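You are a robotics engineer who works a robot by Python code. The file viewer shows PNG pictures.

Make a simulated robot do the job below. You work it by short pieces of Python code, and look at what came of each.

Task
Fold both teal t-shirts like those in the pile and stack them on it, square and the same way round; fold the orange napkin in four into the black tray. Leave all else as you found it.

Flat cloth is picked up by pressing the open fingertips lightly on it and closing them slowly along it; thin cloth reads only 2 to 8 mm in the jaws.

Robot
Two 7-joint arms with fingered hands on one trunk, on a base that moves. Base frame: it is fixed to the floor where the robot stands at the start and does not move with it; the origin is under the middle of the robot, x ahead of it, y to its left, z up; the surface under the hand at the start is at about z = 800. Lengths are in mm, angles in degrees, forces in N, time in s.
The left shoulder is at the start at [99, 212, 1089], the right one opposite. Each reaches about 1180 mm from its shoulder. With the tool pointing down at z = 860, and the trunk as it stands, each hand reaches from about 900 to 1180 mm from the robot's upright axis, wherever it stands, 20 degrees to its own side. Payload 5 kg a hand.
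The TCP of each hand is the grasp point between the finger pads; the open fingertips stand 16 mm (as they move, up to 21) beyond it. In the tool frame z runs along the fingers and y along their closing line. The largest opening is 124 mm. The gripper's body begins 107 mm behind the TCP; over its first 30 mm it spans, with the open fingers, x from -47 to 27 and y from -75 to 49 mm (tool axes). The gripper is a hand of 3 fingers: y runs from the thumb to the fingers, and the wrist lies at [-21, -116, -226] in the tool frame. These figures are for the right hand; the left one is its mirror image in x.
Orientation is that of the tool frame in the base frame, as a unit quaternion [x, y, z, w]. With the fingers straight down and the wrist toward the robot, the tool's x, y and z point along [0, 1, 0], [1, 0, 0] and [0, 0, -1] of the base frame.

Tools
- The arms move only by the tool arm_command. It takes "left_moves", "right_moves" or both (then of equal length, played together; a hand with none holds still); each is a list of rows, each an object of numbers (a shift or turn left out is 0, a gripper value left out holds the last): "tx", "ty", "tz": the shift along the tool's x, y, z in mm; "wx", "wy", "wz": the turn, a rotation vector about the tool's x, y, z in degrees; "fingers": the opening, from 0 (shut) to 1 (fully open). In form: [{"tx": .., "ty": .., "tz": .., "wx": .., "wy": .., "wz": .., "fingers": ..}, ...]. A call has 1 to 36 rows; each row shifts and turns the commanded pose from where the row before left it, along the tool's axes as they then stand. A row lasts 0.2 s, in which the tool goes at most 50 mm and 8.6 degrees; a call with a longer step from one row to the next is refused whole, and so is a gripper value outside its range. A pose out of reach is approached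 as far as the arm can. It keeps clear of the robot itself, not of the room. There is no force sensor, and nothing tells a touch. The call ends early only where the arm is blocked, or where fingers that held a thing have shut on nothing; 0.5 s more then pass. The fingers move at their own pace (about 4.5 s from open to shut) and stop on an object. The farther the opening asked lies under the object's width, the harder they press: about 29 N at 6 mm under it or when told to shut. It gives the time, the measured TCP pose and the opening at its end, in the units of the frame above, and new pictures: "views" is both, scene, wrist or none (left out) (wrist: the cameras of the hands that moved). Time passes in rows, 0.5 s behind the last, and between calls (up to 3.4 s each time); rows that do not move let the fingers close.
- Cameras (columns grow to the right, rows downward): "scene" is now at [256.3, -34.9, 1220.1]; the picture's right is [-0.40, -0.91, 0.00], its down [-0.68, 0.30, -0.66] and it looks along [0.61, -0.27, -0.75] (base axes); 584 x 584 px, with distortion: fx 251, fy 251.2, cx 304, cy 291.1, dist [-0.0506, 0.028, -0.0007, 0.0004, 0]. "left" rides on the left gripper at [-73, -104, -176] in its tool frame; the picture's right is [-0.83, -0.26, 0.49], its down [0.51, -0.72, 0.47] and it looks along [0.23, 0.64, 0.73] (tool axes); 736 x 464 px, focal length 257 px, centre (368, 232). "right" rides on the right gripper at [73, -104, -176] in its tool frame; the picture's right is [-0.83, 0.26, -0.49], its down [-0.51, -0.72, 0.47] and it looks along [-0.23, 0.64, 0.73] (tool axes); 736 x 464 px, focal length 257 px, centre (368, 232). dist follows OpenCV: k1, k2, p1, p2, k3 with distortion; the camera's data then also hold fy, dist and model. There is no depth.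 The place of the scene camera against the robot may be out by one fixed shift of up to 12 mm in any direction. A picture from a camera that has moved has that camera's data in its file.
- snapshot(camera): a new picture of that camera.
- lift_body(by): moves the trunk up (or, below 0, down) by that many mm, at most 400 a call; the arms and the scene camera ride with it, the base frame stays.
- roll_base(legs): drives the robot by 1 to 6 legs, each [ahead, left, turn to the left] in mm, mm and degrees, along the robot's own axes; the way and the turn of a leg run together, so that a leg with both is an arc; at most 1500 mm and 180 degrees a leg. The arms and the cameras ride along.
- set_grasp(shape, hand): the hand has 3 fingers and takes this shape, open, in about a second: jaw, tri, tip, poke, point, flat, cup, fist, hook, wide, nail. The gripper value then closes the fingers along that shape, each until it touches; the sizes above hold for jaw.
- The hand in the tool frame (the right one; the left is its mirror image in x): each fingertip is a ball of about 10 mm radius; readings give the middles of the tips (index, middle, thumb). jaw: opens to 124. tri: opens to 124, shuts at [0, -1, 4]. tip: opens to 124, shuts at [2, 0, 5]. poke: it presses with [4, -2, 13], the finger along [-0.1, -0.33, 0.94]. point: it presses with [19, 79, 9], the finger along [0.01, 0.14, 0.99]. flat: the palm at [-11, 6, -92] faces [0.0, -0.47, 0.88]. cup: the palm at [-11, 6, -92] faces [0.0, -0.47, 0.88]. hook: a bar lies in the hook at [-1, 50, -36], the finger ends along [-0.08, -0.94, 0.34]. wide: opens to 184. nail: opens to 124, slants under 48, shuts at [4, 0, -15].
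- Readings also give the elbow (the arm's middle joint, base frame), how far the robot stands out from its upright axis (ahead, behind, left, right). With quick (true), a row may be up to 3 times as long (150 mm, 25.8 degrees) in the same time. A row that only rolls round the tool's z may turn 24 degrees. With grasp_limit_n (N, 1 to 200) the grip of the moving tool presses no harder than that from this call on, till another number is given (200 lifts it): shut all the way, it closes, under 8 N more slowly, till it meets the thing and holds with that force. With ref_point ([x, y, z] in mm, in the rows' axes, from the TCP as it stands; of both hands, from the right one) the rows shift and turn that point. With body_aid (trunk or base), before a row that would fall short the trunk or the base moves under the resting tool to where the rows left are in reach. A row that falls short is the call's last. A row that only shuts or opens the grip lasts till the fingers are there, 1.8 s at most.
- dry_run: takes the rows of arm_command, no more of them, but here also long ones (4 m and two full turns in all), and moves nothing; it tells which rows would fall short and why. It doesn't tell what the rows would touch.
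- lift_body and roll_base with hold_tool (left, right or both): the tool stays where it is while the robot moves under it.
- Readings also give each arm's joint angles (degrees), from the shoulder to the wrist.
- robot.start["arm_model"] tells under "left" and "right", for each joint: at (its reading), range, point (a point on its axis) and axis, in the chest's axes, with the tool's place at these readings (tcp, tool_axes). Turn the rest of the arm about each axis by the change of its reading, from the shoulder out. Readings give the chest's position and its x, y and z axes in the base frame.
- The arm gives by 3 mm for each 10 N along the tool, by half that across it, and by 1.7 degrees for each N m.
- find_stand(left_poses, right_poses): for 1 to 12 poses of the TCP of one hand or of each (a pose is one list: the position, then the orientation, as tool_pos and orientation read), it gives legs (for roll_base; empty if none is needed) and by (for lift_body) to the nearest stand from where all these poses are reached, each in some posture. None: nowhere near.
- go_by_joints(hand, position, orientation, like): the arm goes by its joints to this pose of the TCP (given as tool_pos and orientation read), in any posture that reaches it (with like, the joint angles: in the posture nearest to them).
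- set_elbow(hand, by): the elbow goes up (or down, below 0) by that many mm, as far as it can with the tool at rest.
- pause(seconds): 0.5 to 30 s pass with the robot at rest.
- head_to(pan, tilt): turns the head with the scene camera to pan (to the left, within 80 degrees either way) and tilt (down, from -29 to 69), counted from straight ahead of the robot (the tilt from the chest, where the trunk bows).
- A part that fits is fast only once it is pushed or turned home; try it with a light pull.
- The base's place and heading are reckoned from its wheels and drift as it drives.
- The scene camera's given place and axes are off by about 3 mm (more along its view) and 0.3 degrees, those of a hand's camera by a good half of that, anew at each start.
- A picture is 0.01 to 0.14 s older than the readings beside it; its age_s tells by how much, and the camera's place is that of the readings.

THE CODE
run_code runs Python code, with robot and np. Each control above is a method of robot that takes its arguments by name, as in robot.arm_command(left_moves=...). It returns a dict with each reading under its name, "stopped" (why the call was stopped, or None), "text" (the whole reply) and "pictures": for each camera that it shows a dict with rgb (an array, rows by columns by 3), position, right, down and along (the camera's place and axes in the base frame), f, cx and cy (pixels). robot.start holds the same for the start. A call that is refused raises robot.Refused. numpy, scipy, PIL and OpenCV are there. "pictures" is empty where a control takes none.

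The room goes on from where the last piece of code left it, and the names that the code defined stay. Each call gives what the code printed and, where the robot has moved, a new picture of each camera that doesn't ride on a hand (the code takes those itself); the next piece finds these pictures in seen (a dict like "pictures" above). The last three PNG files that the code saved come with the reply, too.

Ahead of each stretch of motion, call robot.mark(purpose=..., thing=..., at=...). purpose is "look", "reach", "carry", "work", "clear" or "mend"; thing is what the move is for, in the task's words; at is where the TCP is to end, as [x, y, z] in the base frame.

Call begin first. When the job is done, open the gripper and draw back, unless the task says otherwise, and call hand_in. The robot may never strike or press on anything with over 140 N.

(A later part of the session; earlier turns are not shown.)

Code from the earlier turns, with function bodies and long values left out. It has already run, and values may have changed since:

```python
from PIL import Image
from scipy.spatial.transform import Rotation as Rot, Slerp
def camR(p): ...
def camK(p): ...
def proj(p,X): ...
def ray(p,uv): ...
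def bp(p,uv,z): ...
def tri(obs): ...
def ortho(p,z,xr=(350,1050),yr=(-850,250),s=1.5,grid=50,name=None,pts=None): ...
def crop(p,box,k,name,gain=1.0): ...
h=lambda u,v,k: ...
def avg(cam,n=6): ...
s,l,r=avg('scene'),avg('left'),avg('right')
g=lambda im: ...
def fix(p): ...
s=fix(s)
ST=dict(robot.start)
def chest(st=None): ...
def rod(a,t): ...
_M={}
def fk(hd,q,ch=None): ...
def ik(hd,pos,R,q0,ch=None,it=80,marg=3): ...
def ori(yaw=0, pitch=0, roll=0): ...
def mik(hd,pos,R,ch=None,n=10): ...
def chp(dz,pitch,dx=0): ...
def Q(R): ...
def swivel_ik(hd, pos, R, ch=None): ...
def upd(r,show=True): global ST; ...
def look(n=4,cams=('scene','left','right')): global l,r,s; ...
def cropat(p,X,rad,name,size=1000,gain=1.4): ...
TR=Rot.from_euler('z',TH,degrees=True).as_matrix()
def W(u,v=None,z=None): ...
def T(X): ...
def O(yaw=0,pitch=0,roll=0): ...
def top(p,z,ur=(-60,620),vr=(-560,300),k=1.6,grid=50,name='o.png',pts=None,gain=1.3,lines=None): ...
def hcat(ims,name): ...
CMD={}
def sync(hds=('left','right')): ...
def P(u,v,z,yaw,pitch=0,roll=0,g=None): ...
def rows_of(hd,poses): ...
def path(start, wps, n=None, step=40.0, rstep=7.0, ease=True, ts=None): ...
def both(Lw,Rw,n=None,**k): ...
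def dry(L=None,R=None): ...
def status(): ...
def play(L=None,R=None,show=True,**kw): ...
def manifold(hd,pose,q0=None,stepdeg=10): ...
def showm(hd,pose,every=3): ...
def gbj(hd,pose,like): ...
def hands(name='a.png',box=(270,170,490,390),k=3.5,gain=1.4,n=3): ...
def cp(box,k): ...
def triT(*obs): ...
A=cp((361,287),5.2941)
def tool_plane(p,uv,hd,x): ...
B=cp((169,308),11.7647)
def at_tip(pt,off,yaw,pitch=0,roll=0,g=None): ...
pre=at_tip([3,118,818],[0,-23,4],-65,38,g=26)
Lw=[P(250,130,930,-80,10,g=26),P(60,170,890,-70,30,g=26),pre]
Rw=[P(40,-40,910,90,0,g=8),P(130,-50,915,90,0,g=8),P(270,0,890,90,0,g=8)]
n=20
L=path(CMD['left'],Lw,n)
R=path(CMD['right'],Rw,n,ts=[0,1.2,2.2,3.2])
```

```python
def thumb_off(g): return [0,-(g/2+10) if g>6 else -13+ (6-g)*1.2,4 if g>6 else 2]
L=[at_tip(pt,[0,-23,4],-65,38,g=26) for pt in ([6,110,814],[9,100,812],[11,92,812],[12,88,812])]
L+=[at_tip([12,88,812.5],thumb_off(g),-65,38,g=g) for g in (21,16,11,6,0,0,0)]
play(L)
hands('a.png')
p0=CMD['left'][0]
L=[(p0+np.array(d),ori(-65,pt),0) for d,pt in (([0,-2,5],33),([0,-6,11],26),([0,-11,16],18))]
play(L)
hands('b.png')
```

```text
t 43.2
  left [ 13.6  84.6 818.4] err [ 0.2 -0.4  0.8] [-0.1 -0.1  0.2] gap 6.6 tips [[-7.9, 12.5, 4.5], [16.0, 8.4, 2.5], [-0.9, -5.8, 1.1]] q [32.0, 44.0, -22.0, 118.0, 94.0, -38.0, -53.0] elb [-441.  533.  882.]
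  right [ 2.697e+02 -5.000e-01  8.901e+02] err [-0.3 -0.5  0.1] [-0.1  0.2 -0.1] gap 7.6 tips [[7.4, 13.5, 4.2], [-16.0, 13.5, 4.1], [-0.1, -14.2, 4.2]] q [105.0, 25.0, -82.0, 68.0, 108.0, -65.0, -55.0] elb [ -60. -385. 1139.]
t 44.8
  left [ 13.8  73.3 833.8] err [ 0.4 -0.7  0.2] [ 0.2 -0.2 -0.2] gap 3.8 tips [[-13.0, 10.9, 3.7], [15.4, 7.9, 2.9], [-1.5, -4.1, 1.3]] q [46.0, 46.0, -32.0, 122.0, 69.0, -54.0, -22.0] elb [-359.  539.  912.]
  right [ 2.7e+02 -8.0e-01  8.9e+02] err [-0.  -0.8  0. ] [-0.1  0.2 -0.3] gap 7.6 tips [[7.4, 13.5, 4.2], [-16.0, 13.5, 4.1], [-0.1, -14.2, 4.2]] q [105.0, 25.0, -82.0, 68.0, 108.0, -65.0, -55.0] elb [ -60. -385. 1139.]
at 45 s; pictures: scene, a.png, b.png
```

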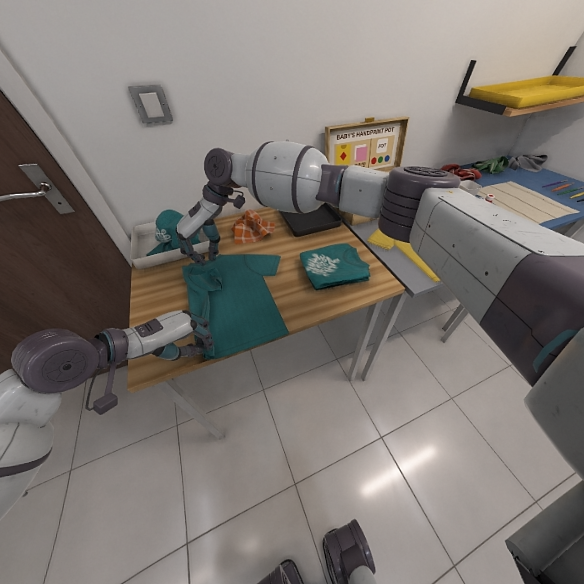

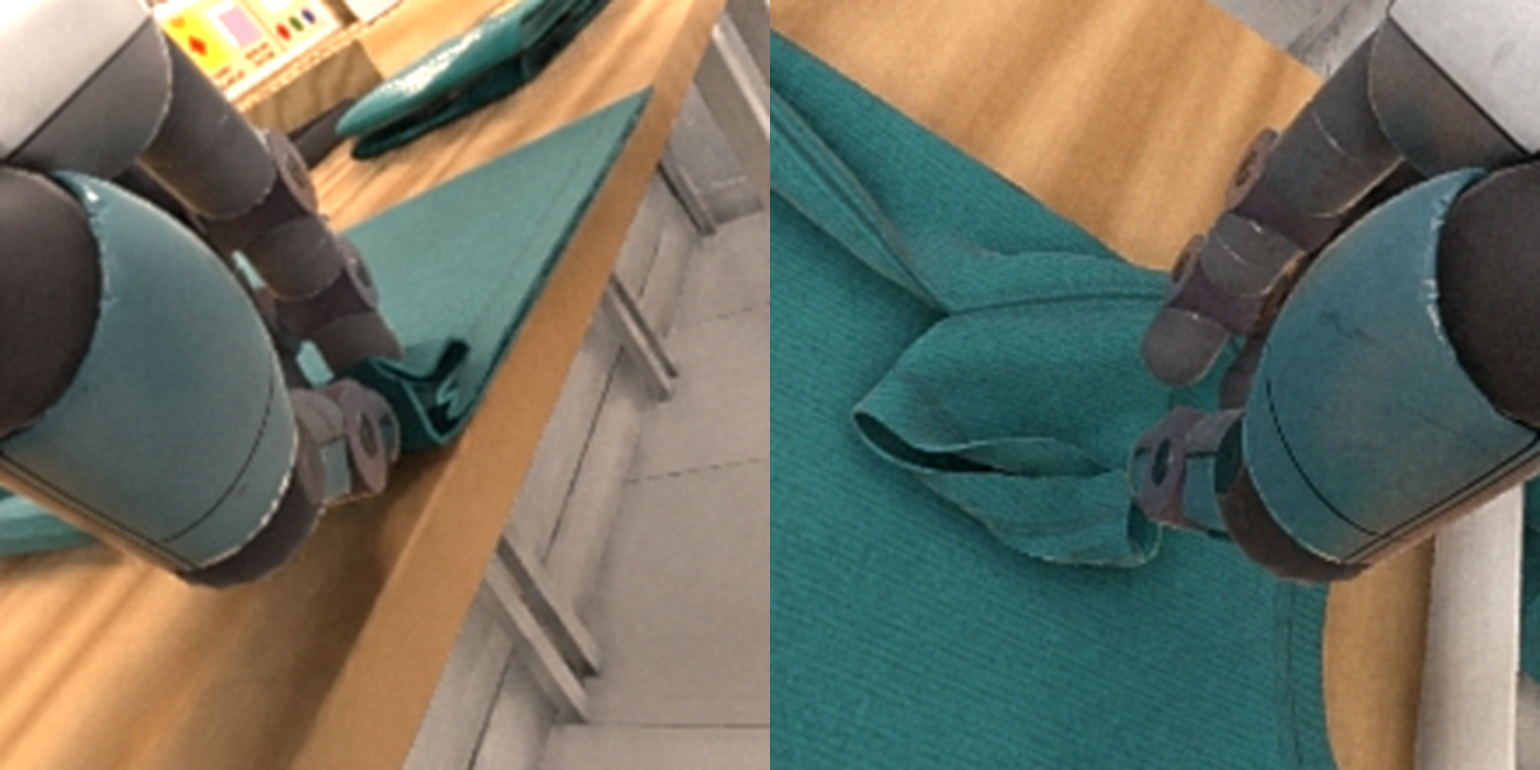

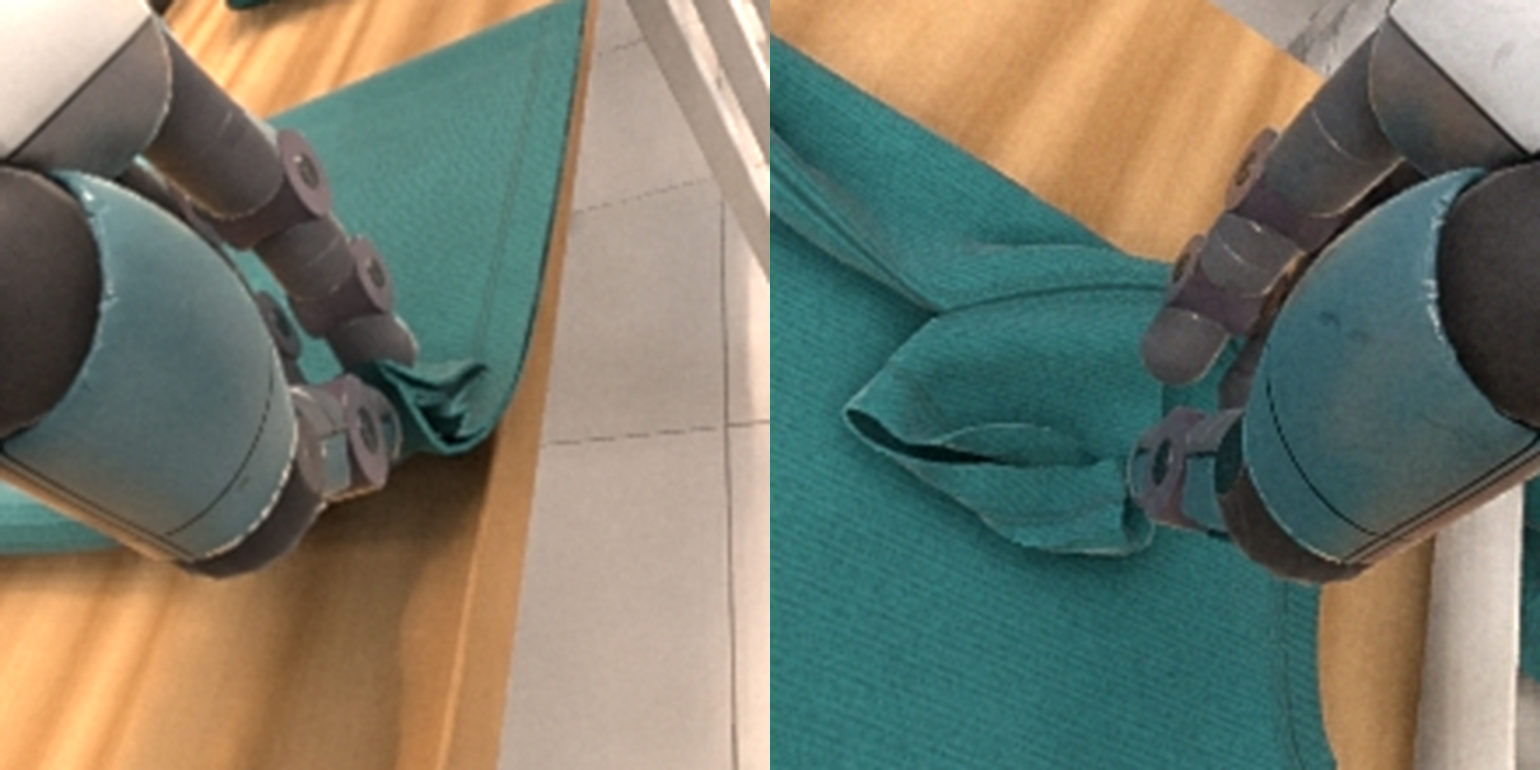

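```python
look(6)
crop(l,(355,245,435,325),12,'a.png',2.2)
top(s,803,(-60,440),(-280,280),2,50,'b.png');
```

```text
at 45 s; pictures: a.png, b.png
```

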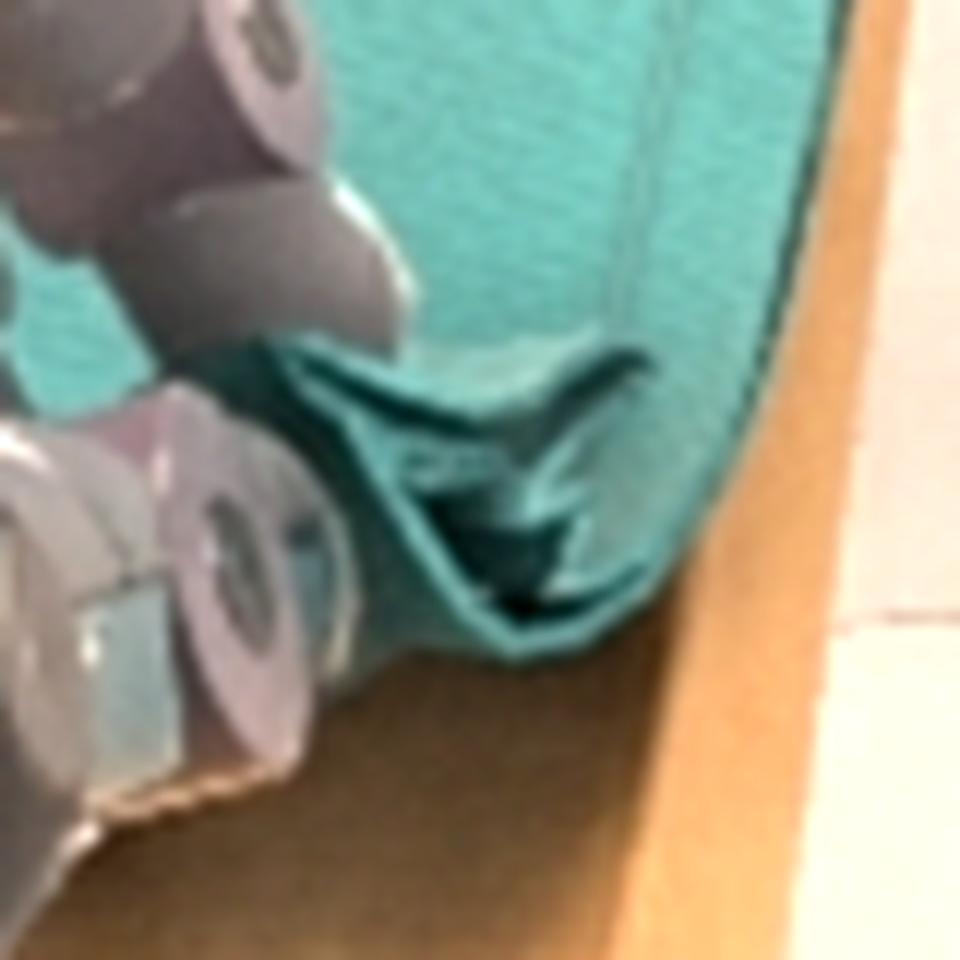

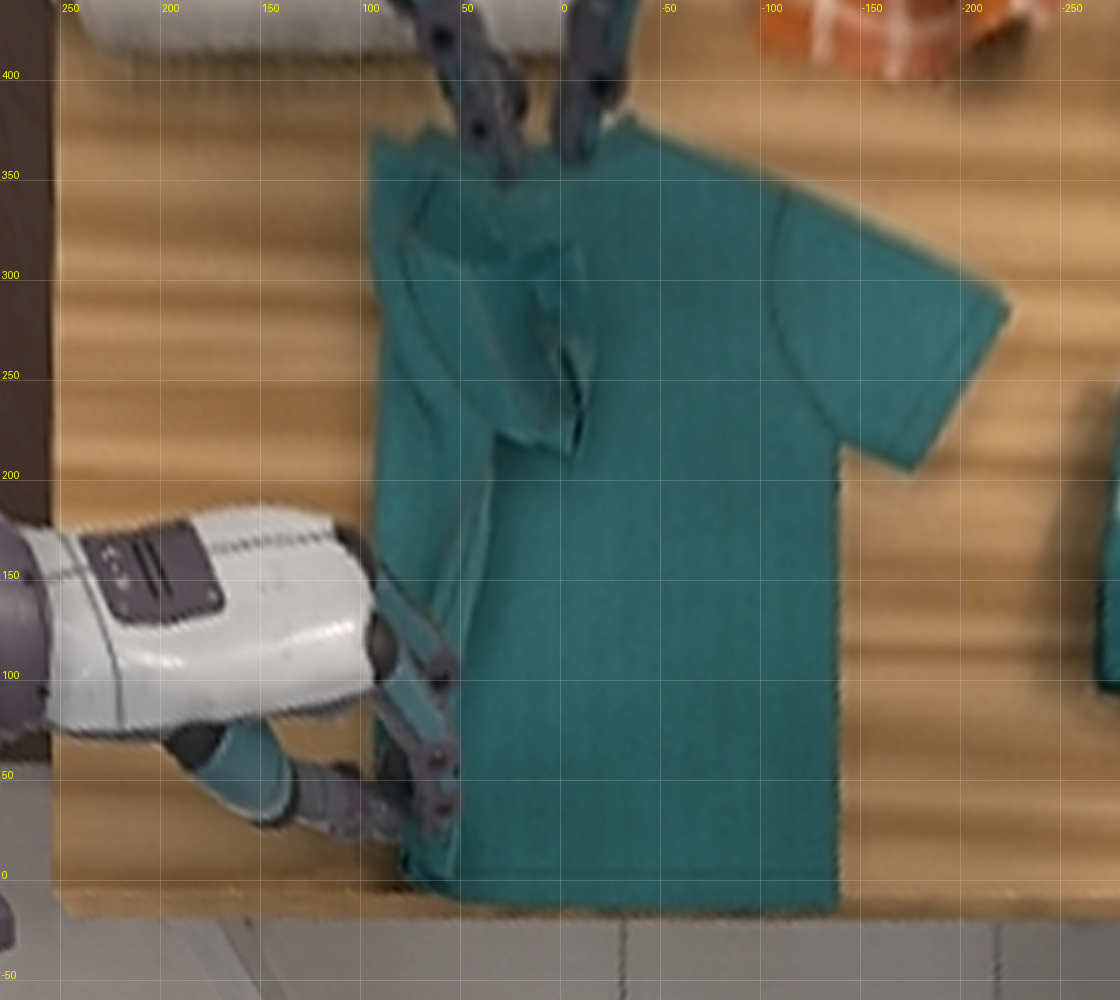

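```python
robot.mark(purpose='mend',thing='smooth out the left hem corner of the teal t-shirt',at=W(12,42,818).round().tolist())
L=path(CMD['left'],[at_tip([12,79,822],[0,-5,1],-85,4,g=0),at_tip([12,79,813],[0,-5,1],-90,2,g=0)],n=7)
for g in (6,10,15,20,25,30,35,40,45,50,55,58,58):
    L.append(at_tip([12,80,812],[0,-(g/2+10) if g>6 else -9,4 if g>6 else 2.5],-90,2.5,g=g))
play(L)
hands('a.png',box=(290,170,510,390))
top(l,805,(-40,240),(-60,180),3.5,20,'c.png',gain=1.6);
```

```text
t 48.9
  left [ 11.5  40.2 818.5] err [-0.5 -1.   0.8] [ 0.1 -0.1  0.1] gap 58.6 tips [[-8.3, 38.9, 5.7], [15.9, 39.4, 3.7], [0.3, -39.3, 2.5]] q [63.0, 38.0, -45.0, 113.0, 77.0, -76.0, -37.0] elb [-251.  486.  927.]
  right [ 2.698e+02 -6.000e-01  8.902e+02] err [-0.2 -0.6  0.2] [-0.1  0.2 -0.1] gap 7.6 tips [[7.4, 13.5, 4.2], [-16.0, 13.5, 4.1], [-0.1, -14.2, 4.2]] q [105.0, 25.0, -82.0, 68.0, 108.0, -65.0, -55.0] elb [ -60. -385. 1139.]
at 49 s; pictures: scene, a.png, c.png
```

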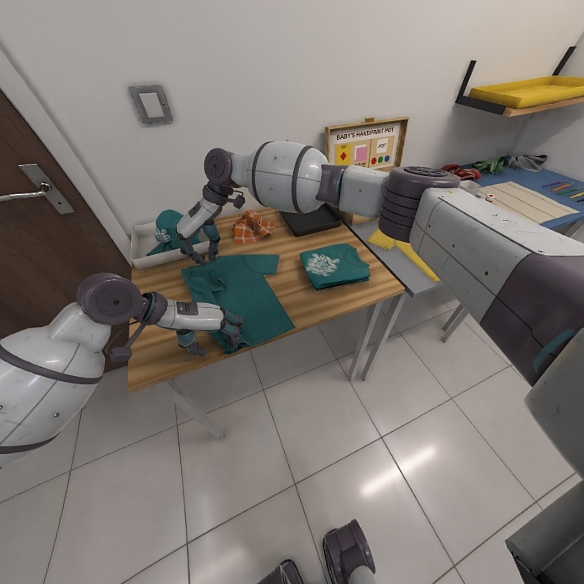

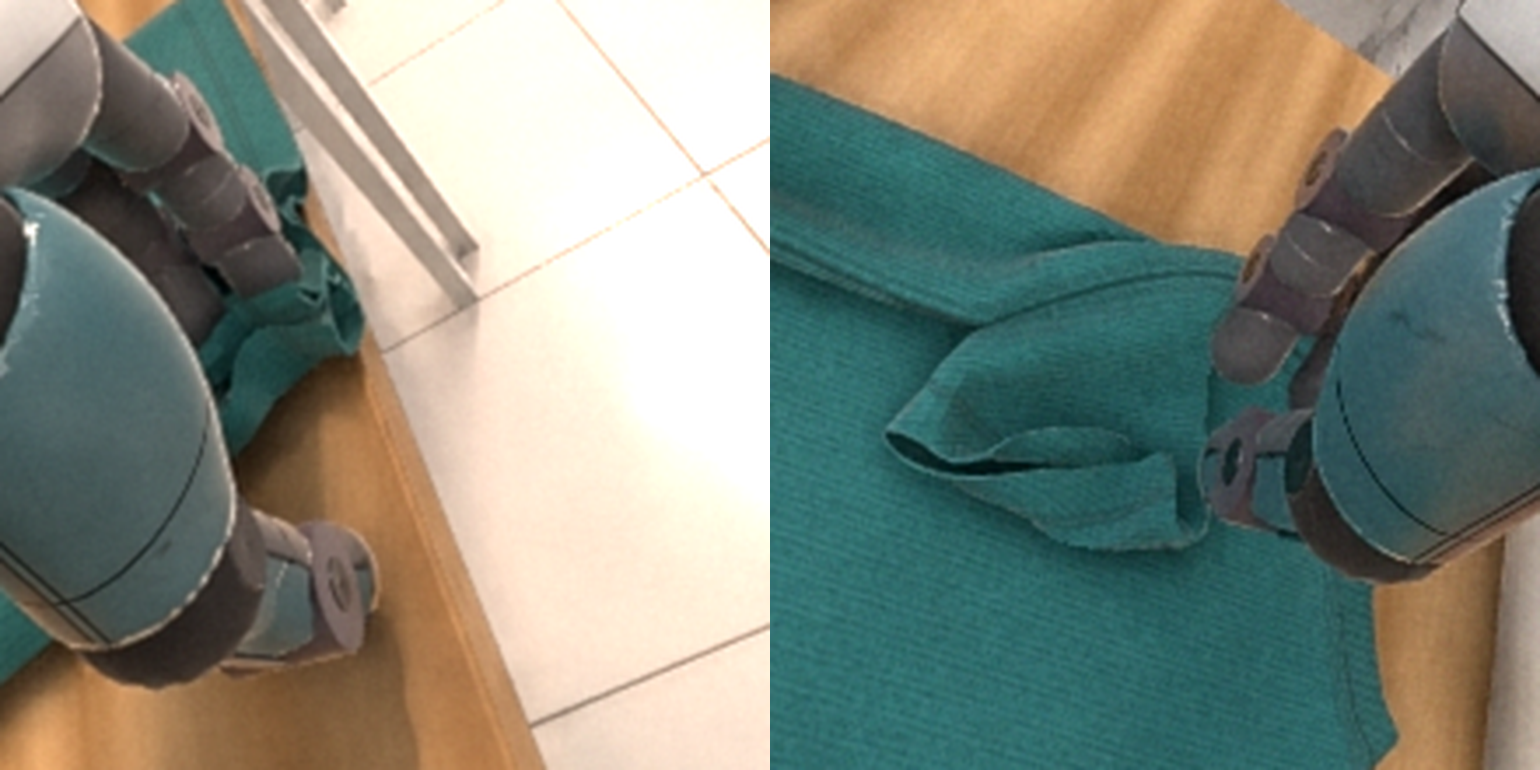

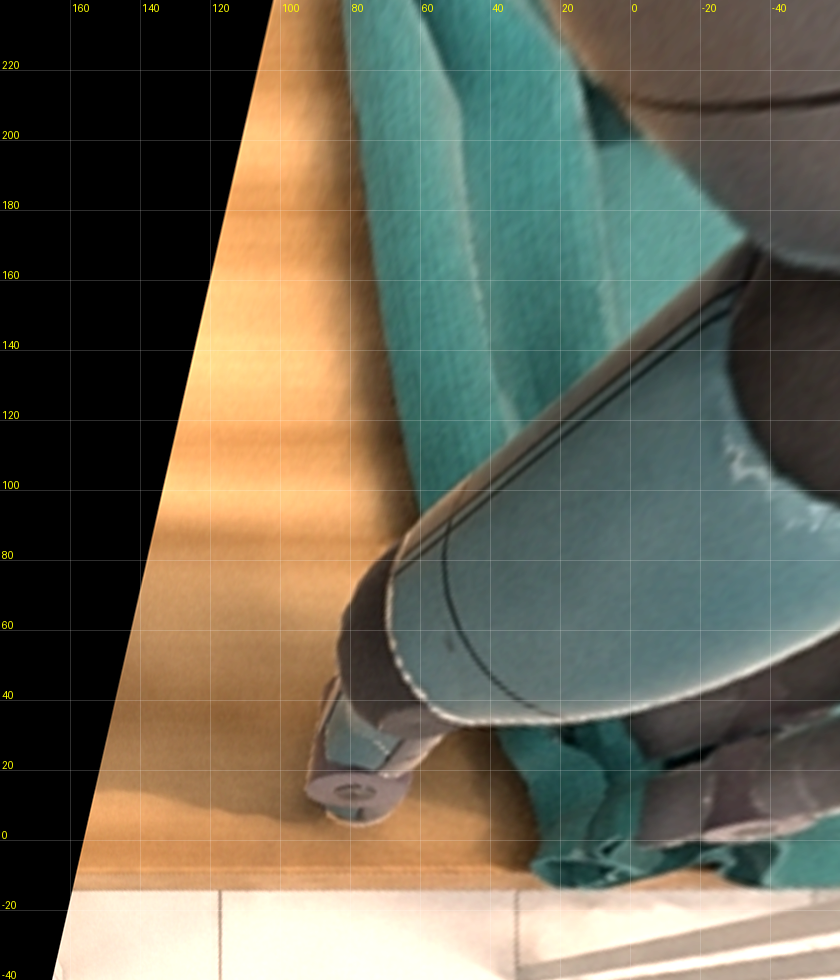

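```python
look(4)
hcat([top(p,805,(-60,440),(-260,180),1.7,50,None,gain=g) for p,g in ((s,1.5),(r,1.9))],'a.png')
crop(l,(340,190,440,310),9,'b.png',2.0)
cropat(s,W(15,0,810),70,'c.png',gain=2.2,size=800)
```

```text
c.png (202, 310, 264, 372) 12.903225806451612
at 49 s; pictures: a.png, b.png, c.png
```

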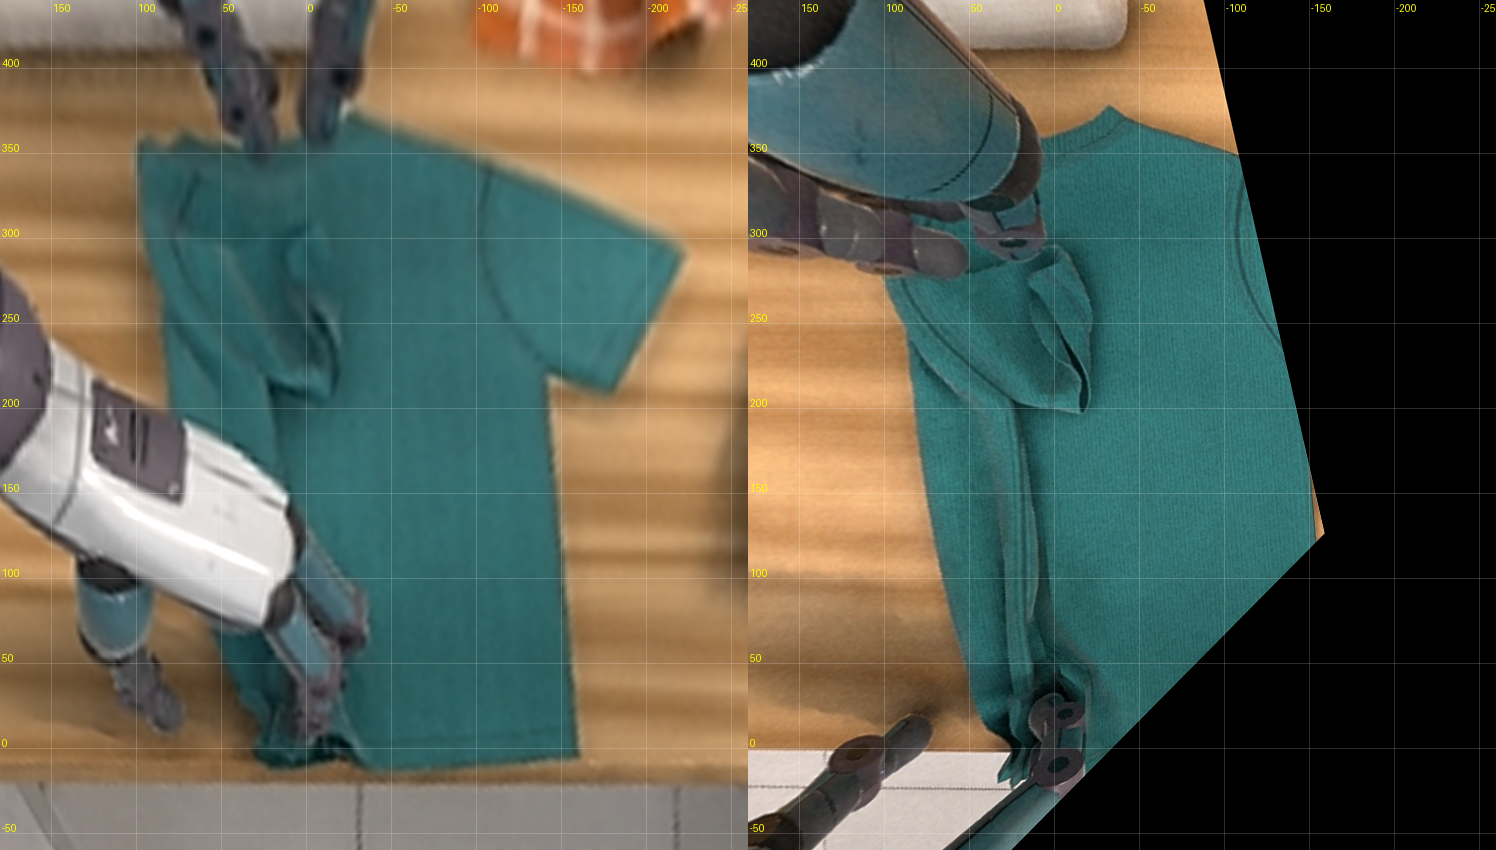

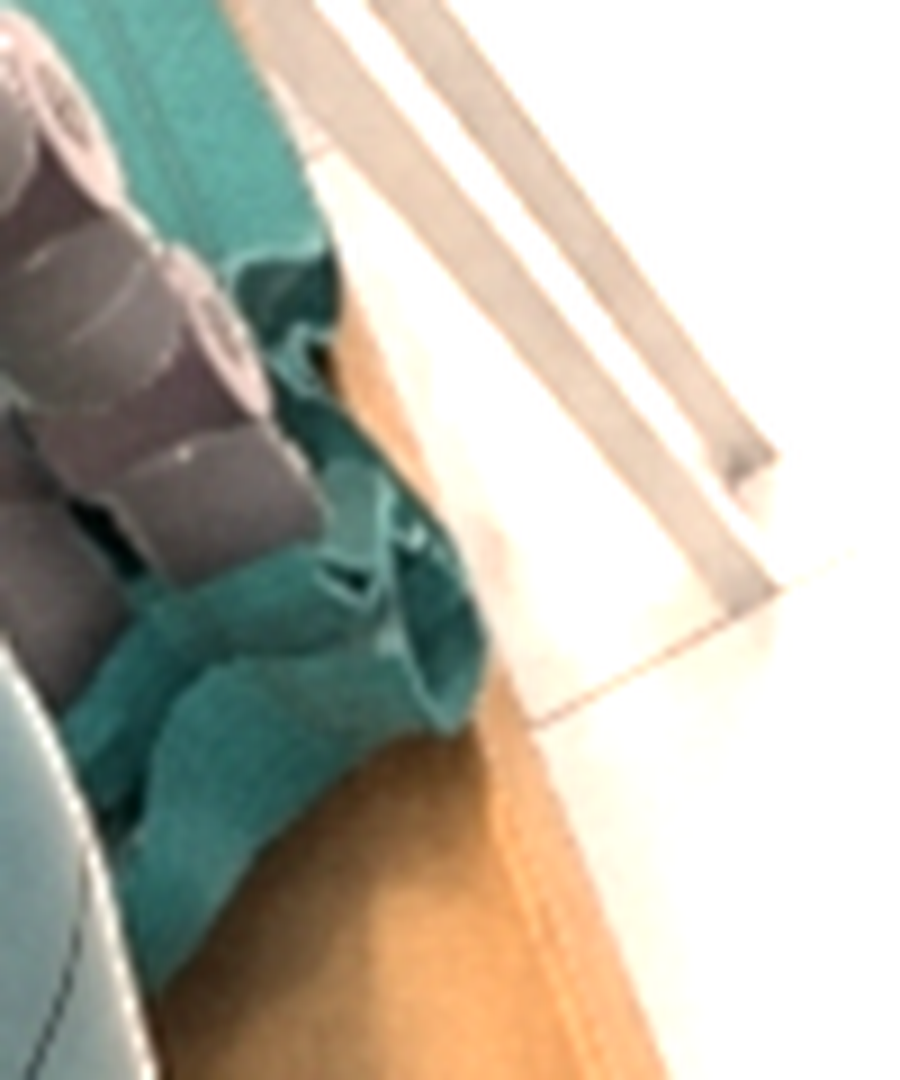

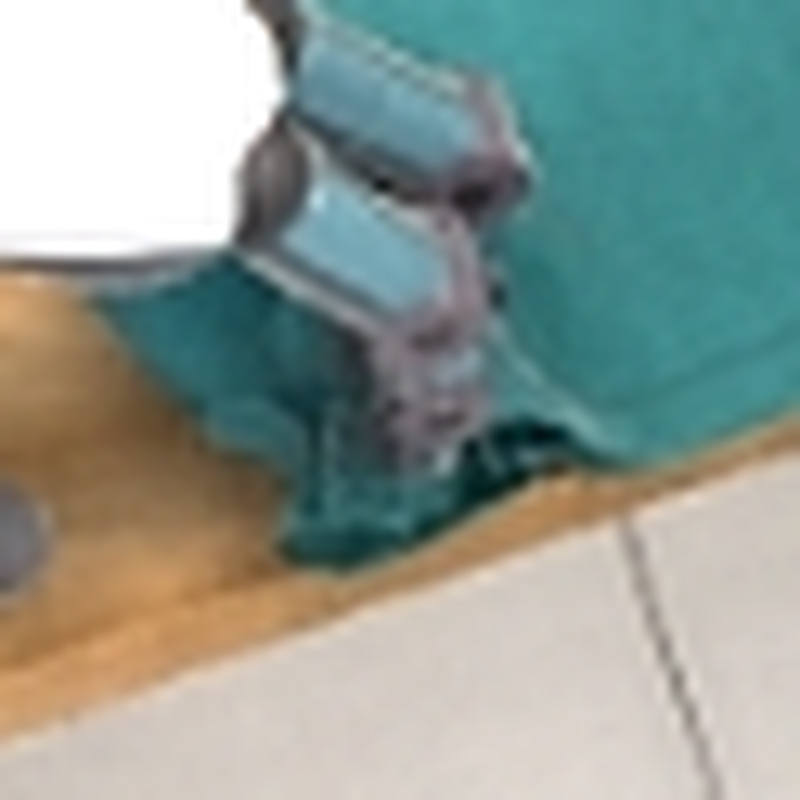

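```python
def Rz(a): return Rot.from_euler('z',a,degrees=True).as_matrix()
def track(hd,poses,q0=None,every=3):
    q=np.array(q0 if q0 is not None else ST[hd+'_joint angles'],float);rg=_M[hd][5];mid=rg.mean(1);half=(rg[:,1]-rg[:,0])/2
    for i,(p,Rm,g) in enumerate(poses):
        for k in range(3):
            _,_,Pp,Ax=fk(hd,q);pp=fk(hd,q)[0];J=np.concatenate([np.cross(Ax,pp-Pp).T,300*Ax.T]);nv=np.linalg.svd(J)[2][-1]
            gr=-(((q-mid)/half)**5/half)@nv
            q=q+nv*np.clip(gr*600,-2,2)
            q,ok=ik(hd,W(p),TR@Rm,q)
        if i%every==0 or i==len(poses)-1 or not ok: print(i,ok,q.round().astype(int).tolist(),'m',int(min((q-rg[:,0]).min(),(rg[:,1]-q).min())),'elb',T(fk(hd,q)[2][3]).round(),'wr',T(fk(hd,q)[2][5]).round())
    return q
c0=at_tip([13,-140,825],[0,25,4.6],10,55,g=30)
ap=path(CMD['right'],[P(120,-110,910,60,20,g=30),P(10,-140,850,20,48,g=30),c0])
flip=[(np.array([-14,-85-50*np.cos(a),806+45*np.sin(a)+8*a/np.pi]),ori(10,55)@Rz(-170*a/np.pi),0) for a in np.linspace(0,np.pi,22)]
ap2=ap+path(c0,[flip[0]],n=2)
track('right',ap2+flip[1:])
dry(R=ap2[::2]+flip[1::1])
```

```text
0 True [104, 29, -81, 73, 107, -62, -52] m 51 elb [ -71. -409. 1135.] wr [ 273. -132. 1116.]
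3 True [98, 48, -78, 98, 100, -45, -34] m 45 elb [-169. -544. 1122.] wr [ 145. -233. 1106.]
6 True [91, 62, -78, 116, 81, -26, -9] m 28 elb [-264. -617. 1125.] wr [  25. -285. 1076.]
9 True [62, 66, -57, 129, 23, -23, 40] m 15 elb [-357. -638. 1062.] wr [ -90. -286. 1024.]
12 True [26, 55, -31, 134, -18, -29, 61] m 9 elb [-474. -594.  945.] wr [-181. -262.  951.]
15 True [5, 29, -17, 130, -50, -21, 67] m 13 elb [-626. -435.  829.] wr [-243. -216.  858.]
18 True [2, 22, -15, 129, -58, -16, 69] m 14 elb [-660. -383.  816.] wr [-257. -200.  841.]
21 True [10, 43, -25, 132, -50, -19, 58] m 12 elb [-573. -529.  881.] wr [-239. -238.  877.]
24 True [30, 60, -43, 135, -37, -22, 42] m 9 elb [-462. -616.  977.] wr [-213. -254.  923.]
27 True [61, 67, -71, 136, -12, -23, 12] m 7 elb [-367. -639. 1058.] wr [-183. -245.  971.]
30 True [89, 64, -95, 137, 16, -29, -21] m 7 elb [-283. -625. 1115.] wr [-156. -213. 1013.]
33 True [104, 56, -106, 136, 35, -40, -46] m 7 elb [-208. -587. 1153.] wr [-136. -164. 1041.]
36 True [110, 46, -110, 134, 44, -54, -63] m 9 elb [-146. -533. 1174.] wr [-127. -108. 1050.]
39 True [112, 37, -114, 132, 48, -68, -78] m 12 elb [ -99. -474. 1180.] wr [-130.  -54. 1040.]
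right_moves 31 max 72.7 12.4
every row is in reach
right fingertips at the last pose, as now bent (base frame): [[388.0, -177.0, 799.0], [388.0, -153.0, 802.0], [404.0, -172.0, 824.0]]
at 49 s; pictures: scene
```

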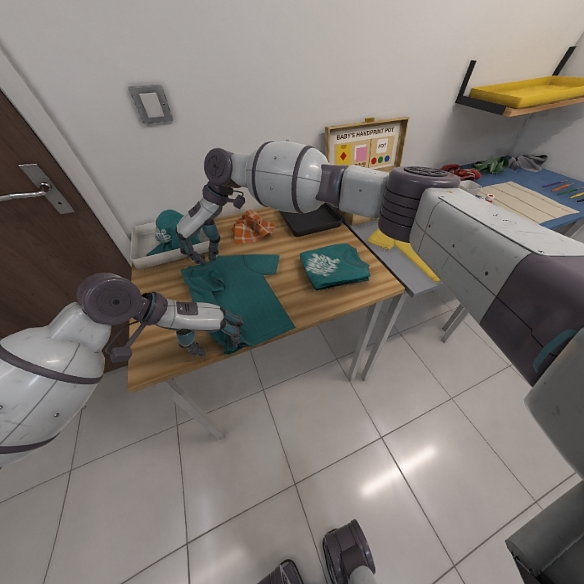

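```python
print(ST['time']);status()
c0=at_tip([12,-125,835],[0,25,4.6],10,55,g=30);print(c0[0])
R=path(CMD['right'],[P(120,-100,915,60,20,g=30),P(0,-125,860,20,48,g=30),c0])
n=len(R)
lf=lambda v,u=12,z=812.5,g=58: at_tip([u,v,z],[0,g/2+10,5],-90,-2,g=g)
L=path(CMD['left'],[lf(2),lf(26)],n=8)
robot.mark(purpose='mend',thing='straighten the hem of the teal t-shirt',at=W(c0[0]).round().tolist())
play(L,R)
look(3)
hcat([top(p,803,(-60,440),(-260,180),1.7,50,None,gain=g) for p,g in ((s,1.5),(l,1.4))],'a.png')
hands('b.png',box=(290,170,510,390))
```

```text
48.9
  left [ 11.5  40.2 818.5] err [-0.5 -1.   0.8] [ 0.1 -0.1  0.1] gap 58.6 tips [[-8.3, 38.9, 5.7], [15.9, 39.4, 3.7], [0.3, -39.3, 2.5]] q [63.0, 38.0, -45.0, 113.0, 77.0, -76.0, -37.0] elb [-251.  486.  927.]
  right [ 2.698e+02 -6.000e-01  8.902e+02] err [-0.2 -0.6  0.2] [-0.1  0.2 -0.1] gap 7.6 tips [[7.4, 13.5, 4.2], [-16.0, 13.5, 4.1], [-0.1, -14.2, 4.2]] q [105.0, 25.0, -82.0, 68.0, 108.0, -65.0, -55.0] elb [ -60. -385. 1139.]
[  -5.83241654 -128.14433617  817.1596505 ]
t 52.8
  left [ 11.4  63.8 820. ] err [-0.6 -1.   1.1] [-0.  -0.2 -0. ] gap 58.4 tips [[-7.8, 39.9, 4.4], [15.9, 38.5, 4.9], [0.3, -39.3, 2.5]] q [64.0, 40.0, -46.0, 114.0, 76.0, -78.0, -36.0] elb [-248.  496.  938.]
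  right [  -6.2 -128.5  817.7] err [-0.3 -0.3  0.5] [0.2 0.  0.1] gap 29.1 tips [[8.7, 24.3, 5.1], [-16.0, 25.0, 4.5], [0.3, -26.7, 4.9]] q [20.0, 47.0, -42.0, 130.0, -66.0, -45.0, 93.0] elb [-517. -546.  888.]
at 53 s; pictures: scene, a.png, b.png
```

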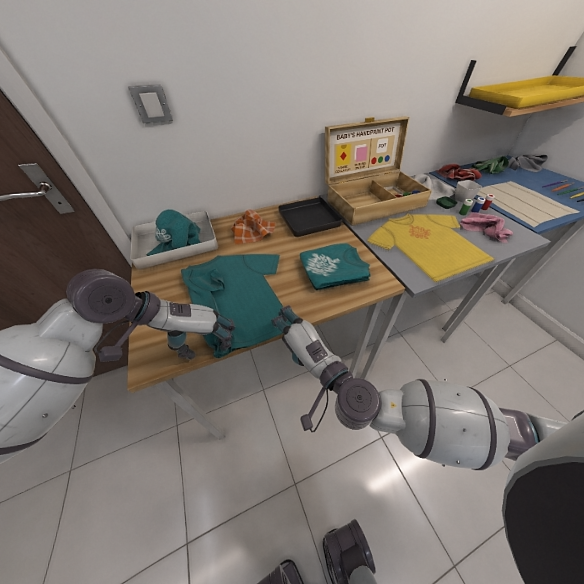

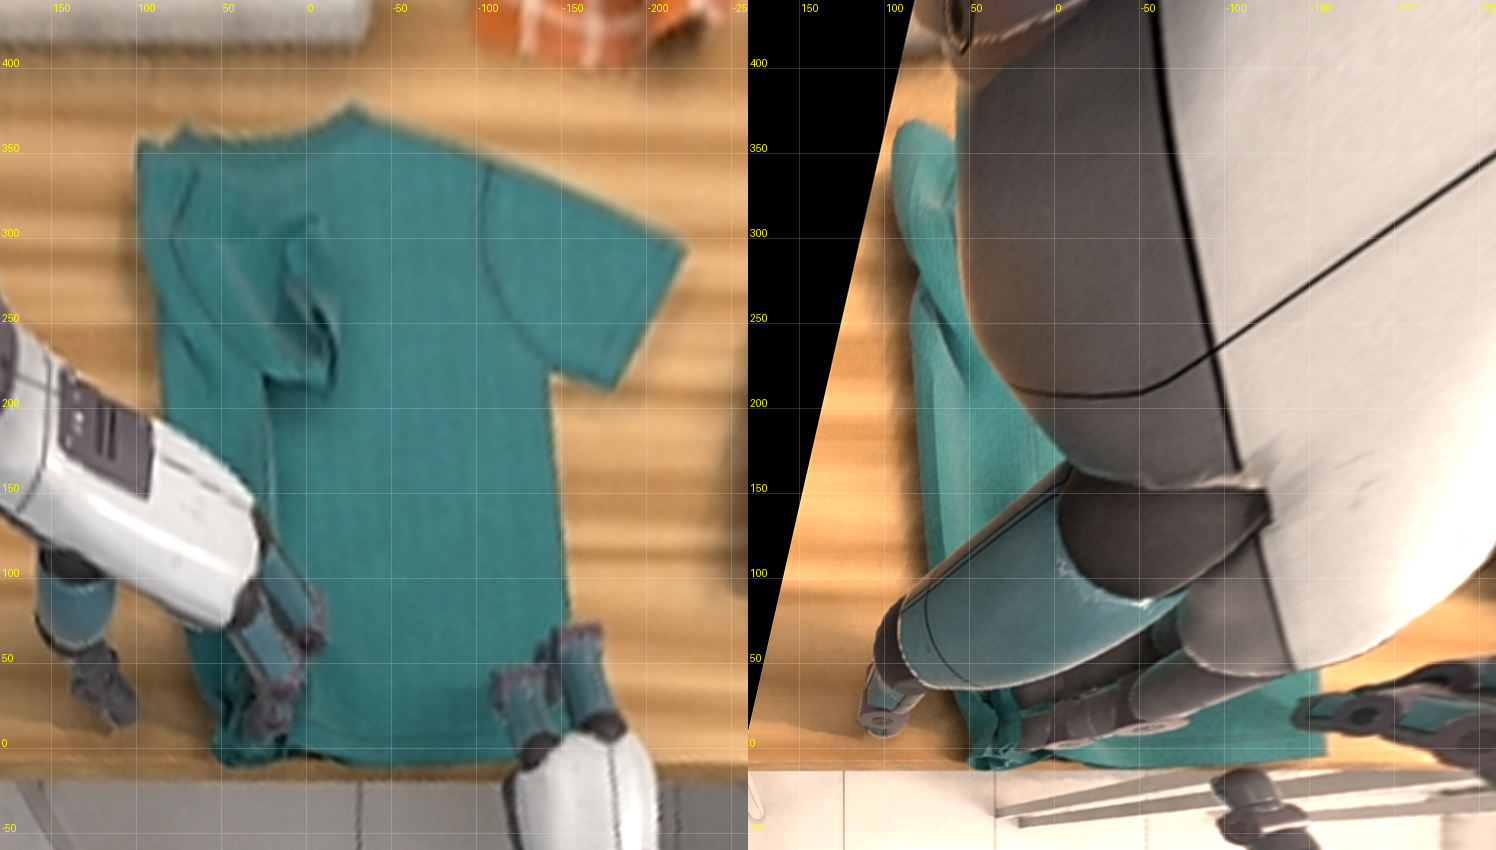

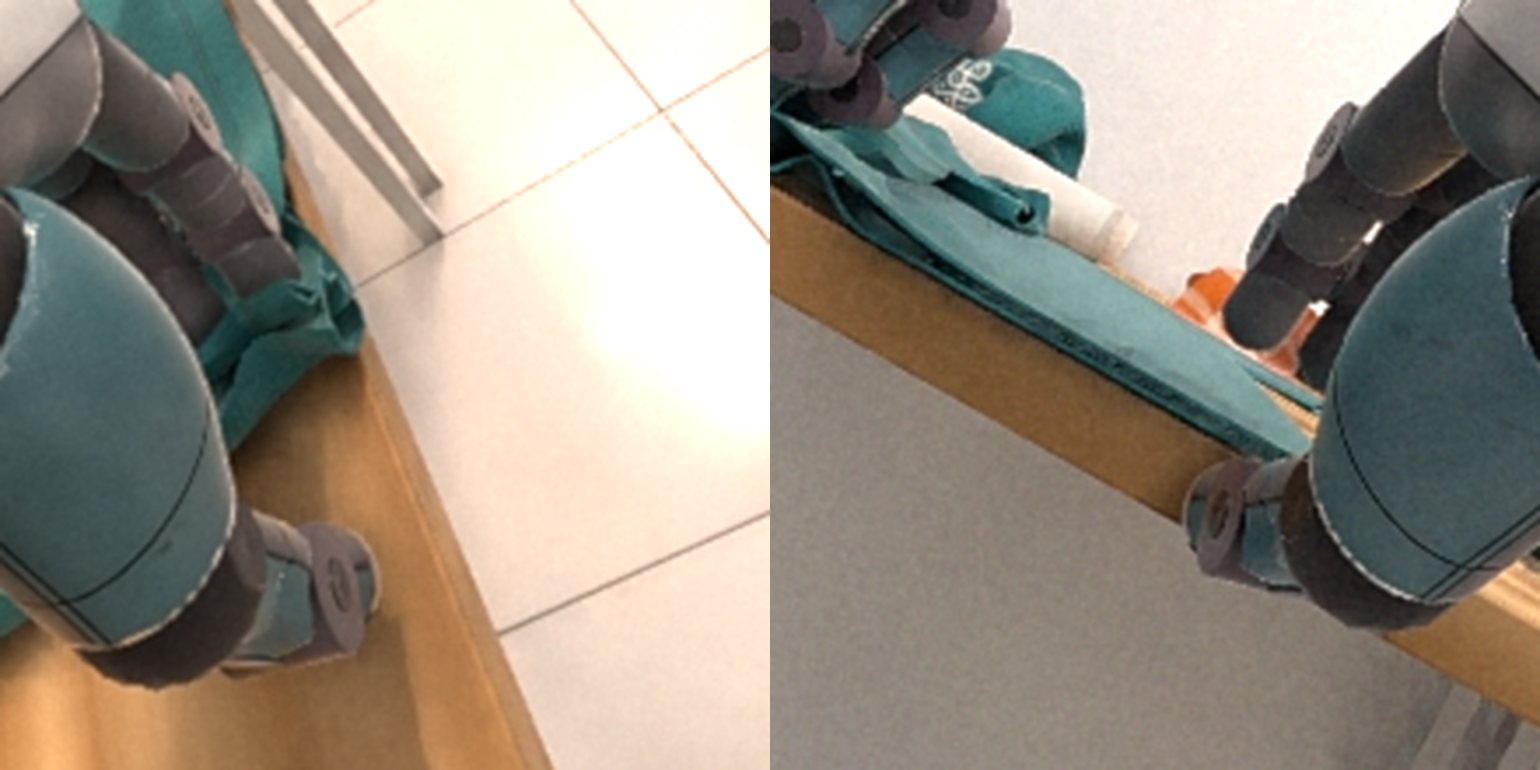

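```python
def on_plane(p,uv,axis,val):
    c=T(p['position']);d=TR.T@ray(p,uv);return (c+d*(val-c[axis])/d[axis]).round(1)
B=cp((226,170),3.5)
print([on_plane(r,B(u-770,v),0,-5) for u,v in ((800,200),(1000,320),(1225,452),(1000,420))])
rf=lambda u,v,z,g=30: at_tip([u,v,z],[0,g/2+10,4.6],10,55,g=g)
robot.mark(purpose='reach',thing='right hem corner of the teal t-shirt',at=W(rf(-10,-122,811)[0]).round().tolist())
R=[rf(11,-133,829),rf(11,-140,821),rf(11,-141,815),rf(11,-141,812),rf(11,-141,811)]
play(R=R)
hands('b.png',box=(290,170,510,390))
```

```text
[array([ -5. , -10.8, 806.1]), array([ -5. , -63.6, 804.6]), array([  -5. , -124.4,  803.6]), array([ -5. , -75.4, 785. ])]
t 54.3
  left [ 11.1  63.7 820.3] err [-0.9 -1.2  1.4] [-0.2 -0.3  0.2] gap 57.6 tips [[-9.3, 37.7, 5.1], [15.9, 38.5, 4.9], [0.3, -39.3, 2.5]] q [64.0, 40.0, -46.0, 114.0, 76.0, -78.0, -36.0] elb [-248.  496.  938.]
  right [  -8.1 -144.   797. ] err [-1.2  0.2  3.8] [ 0.2 -0.3  0.1] gap 30.2 tips [[7.7, 26.3, 5.5], [-15.7, 26.6, 5.2], [0.3, -26.7, 4.9]] q [18.0, 48.0, -40.0, 128.0, -71.0, -43.0, 98.0] elb [-528. -549.  893.]
at 54 s; pictures: scene, b.png
```

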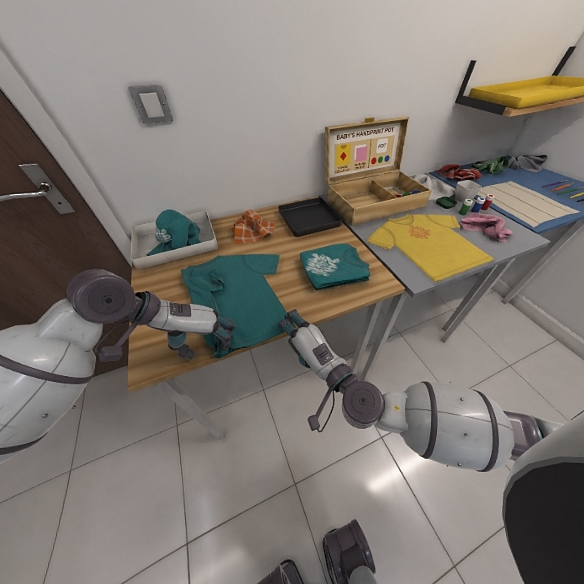

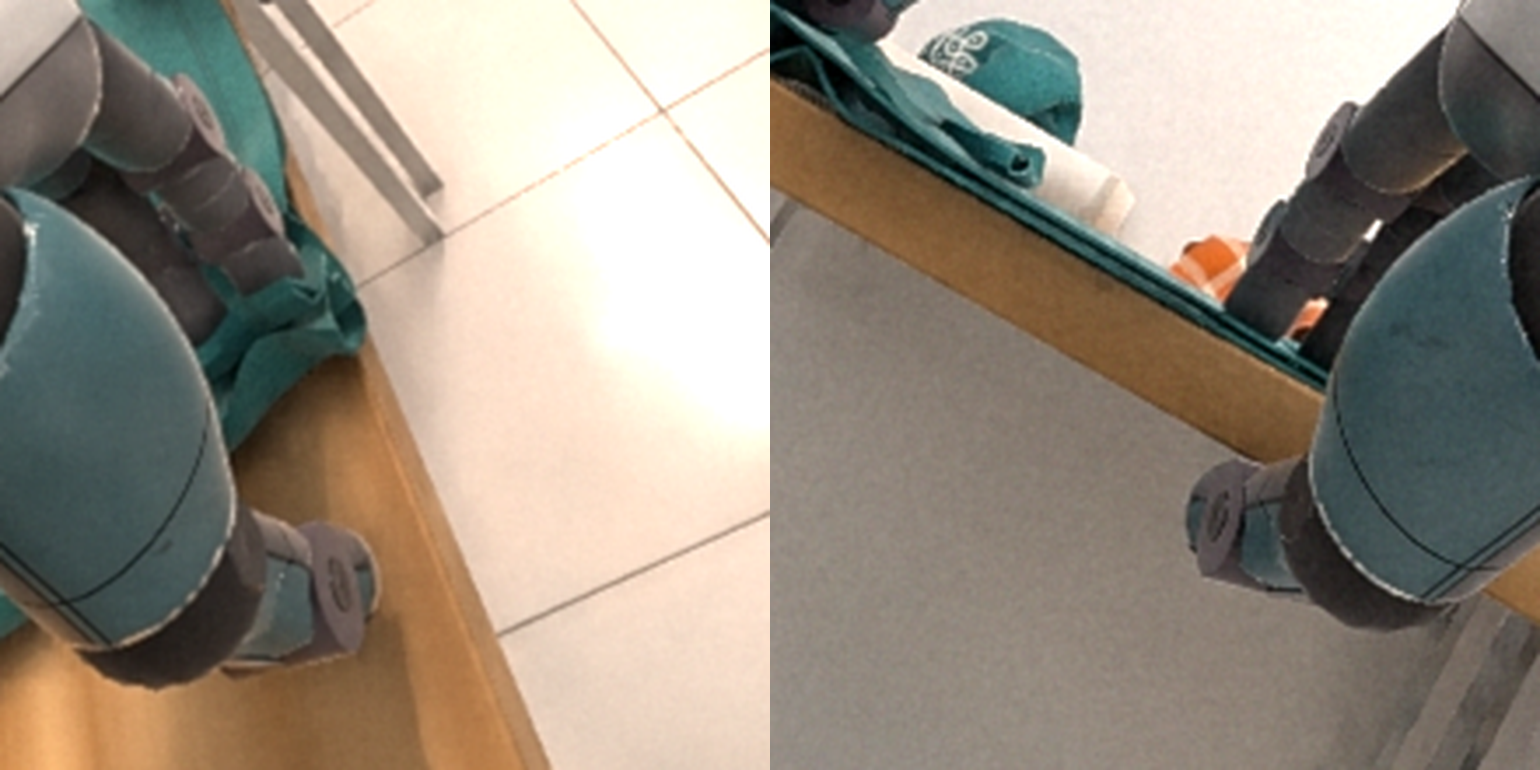

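```python
def fing_off(g): return [0,max(g/2+10,11),4.6 if g>6 else 3.5]
rf=lambda u,v,z,g=30: at_tip([u,v,z],fing_off(g),10,55,g=g)
R=[rf(9,-140,813),rf(4,-136,813),rf(-1,-131,813),rf(-6,-127,813),rf(-10,-123,812.8)]+[rf(-11,-123,812.8,g) for g in (25,20,15,10,5,0,0,0)]
L=[lf(28),lf(32),lf(37),lf(41),lf(45,10)]
play(L,R)
hands('b.png',box=(290,170,510,390))
look(2)
hcat([top(p,803,(-60,440),(-260,180),1.7,50,None,gain=g) for p,g in ((s,1.5),(l,1.4))],'a.png')
```

```text
t 57.5
  left [  9.2  82.8 820.2] err [-0.8 -1.   1.3] [-0.2 -0.3  0.1] gap 57.2 tips [[-9.6, 39.2, 5.2], [15.9, 38.5, 4.9], [0.3, -39.3, 2.5]] q [64.0, 42.0, -45.0, 114.0, 77.0, -78.0, -37.0] elb [-258.  511.  943.]
  right [ -21.3 -124.6  809. ] err [-1.3 -0.   3.2] [ 0.1 -0.1  0.2] gap 0.0 tips [[8.8, 11.2, 5.4], [-14.4, 11.4, 5.8], [0.2, -9.1, 4.1]] q [18.0, 46.0, -42.0, 130.0, -70.0, -45.0, 94.0] elb [-529. -543.  886.]
at 58 s; pictures: scene, b.png, a.png
```

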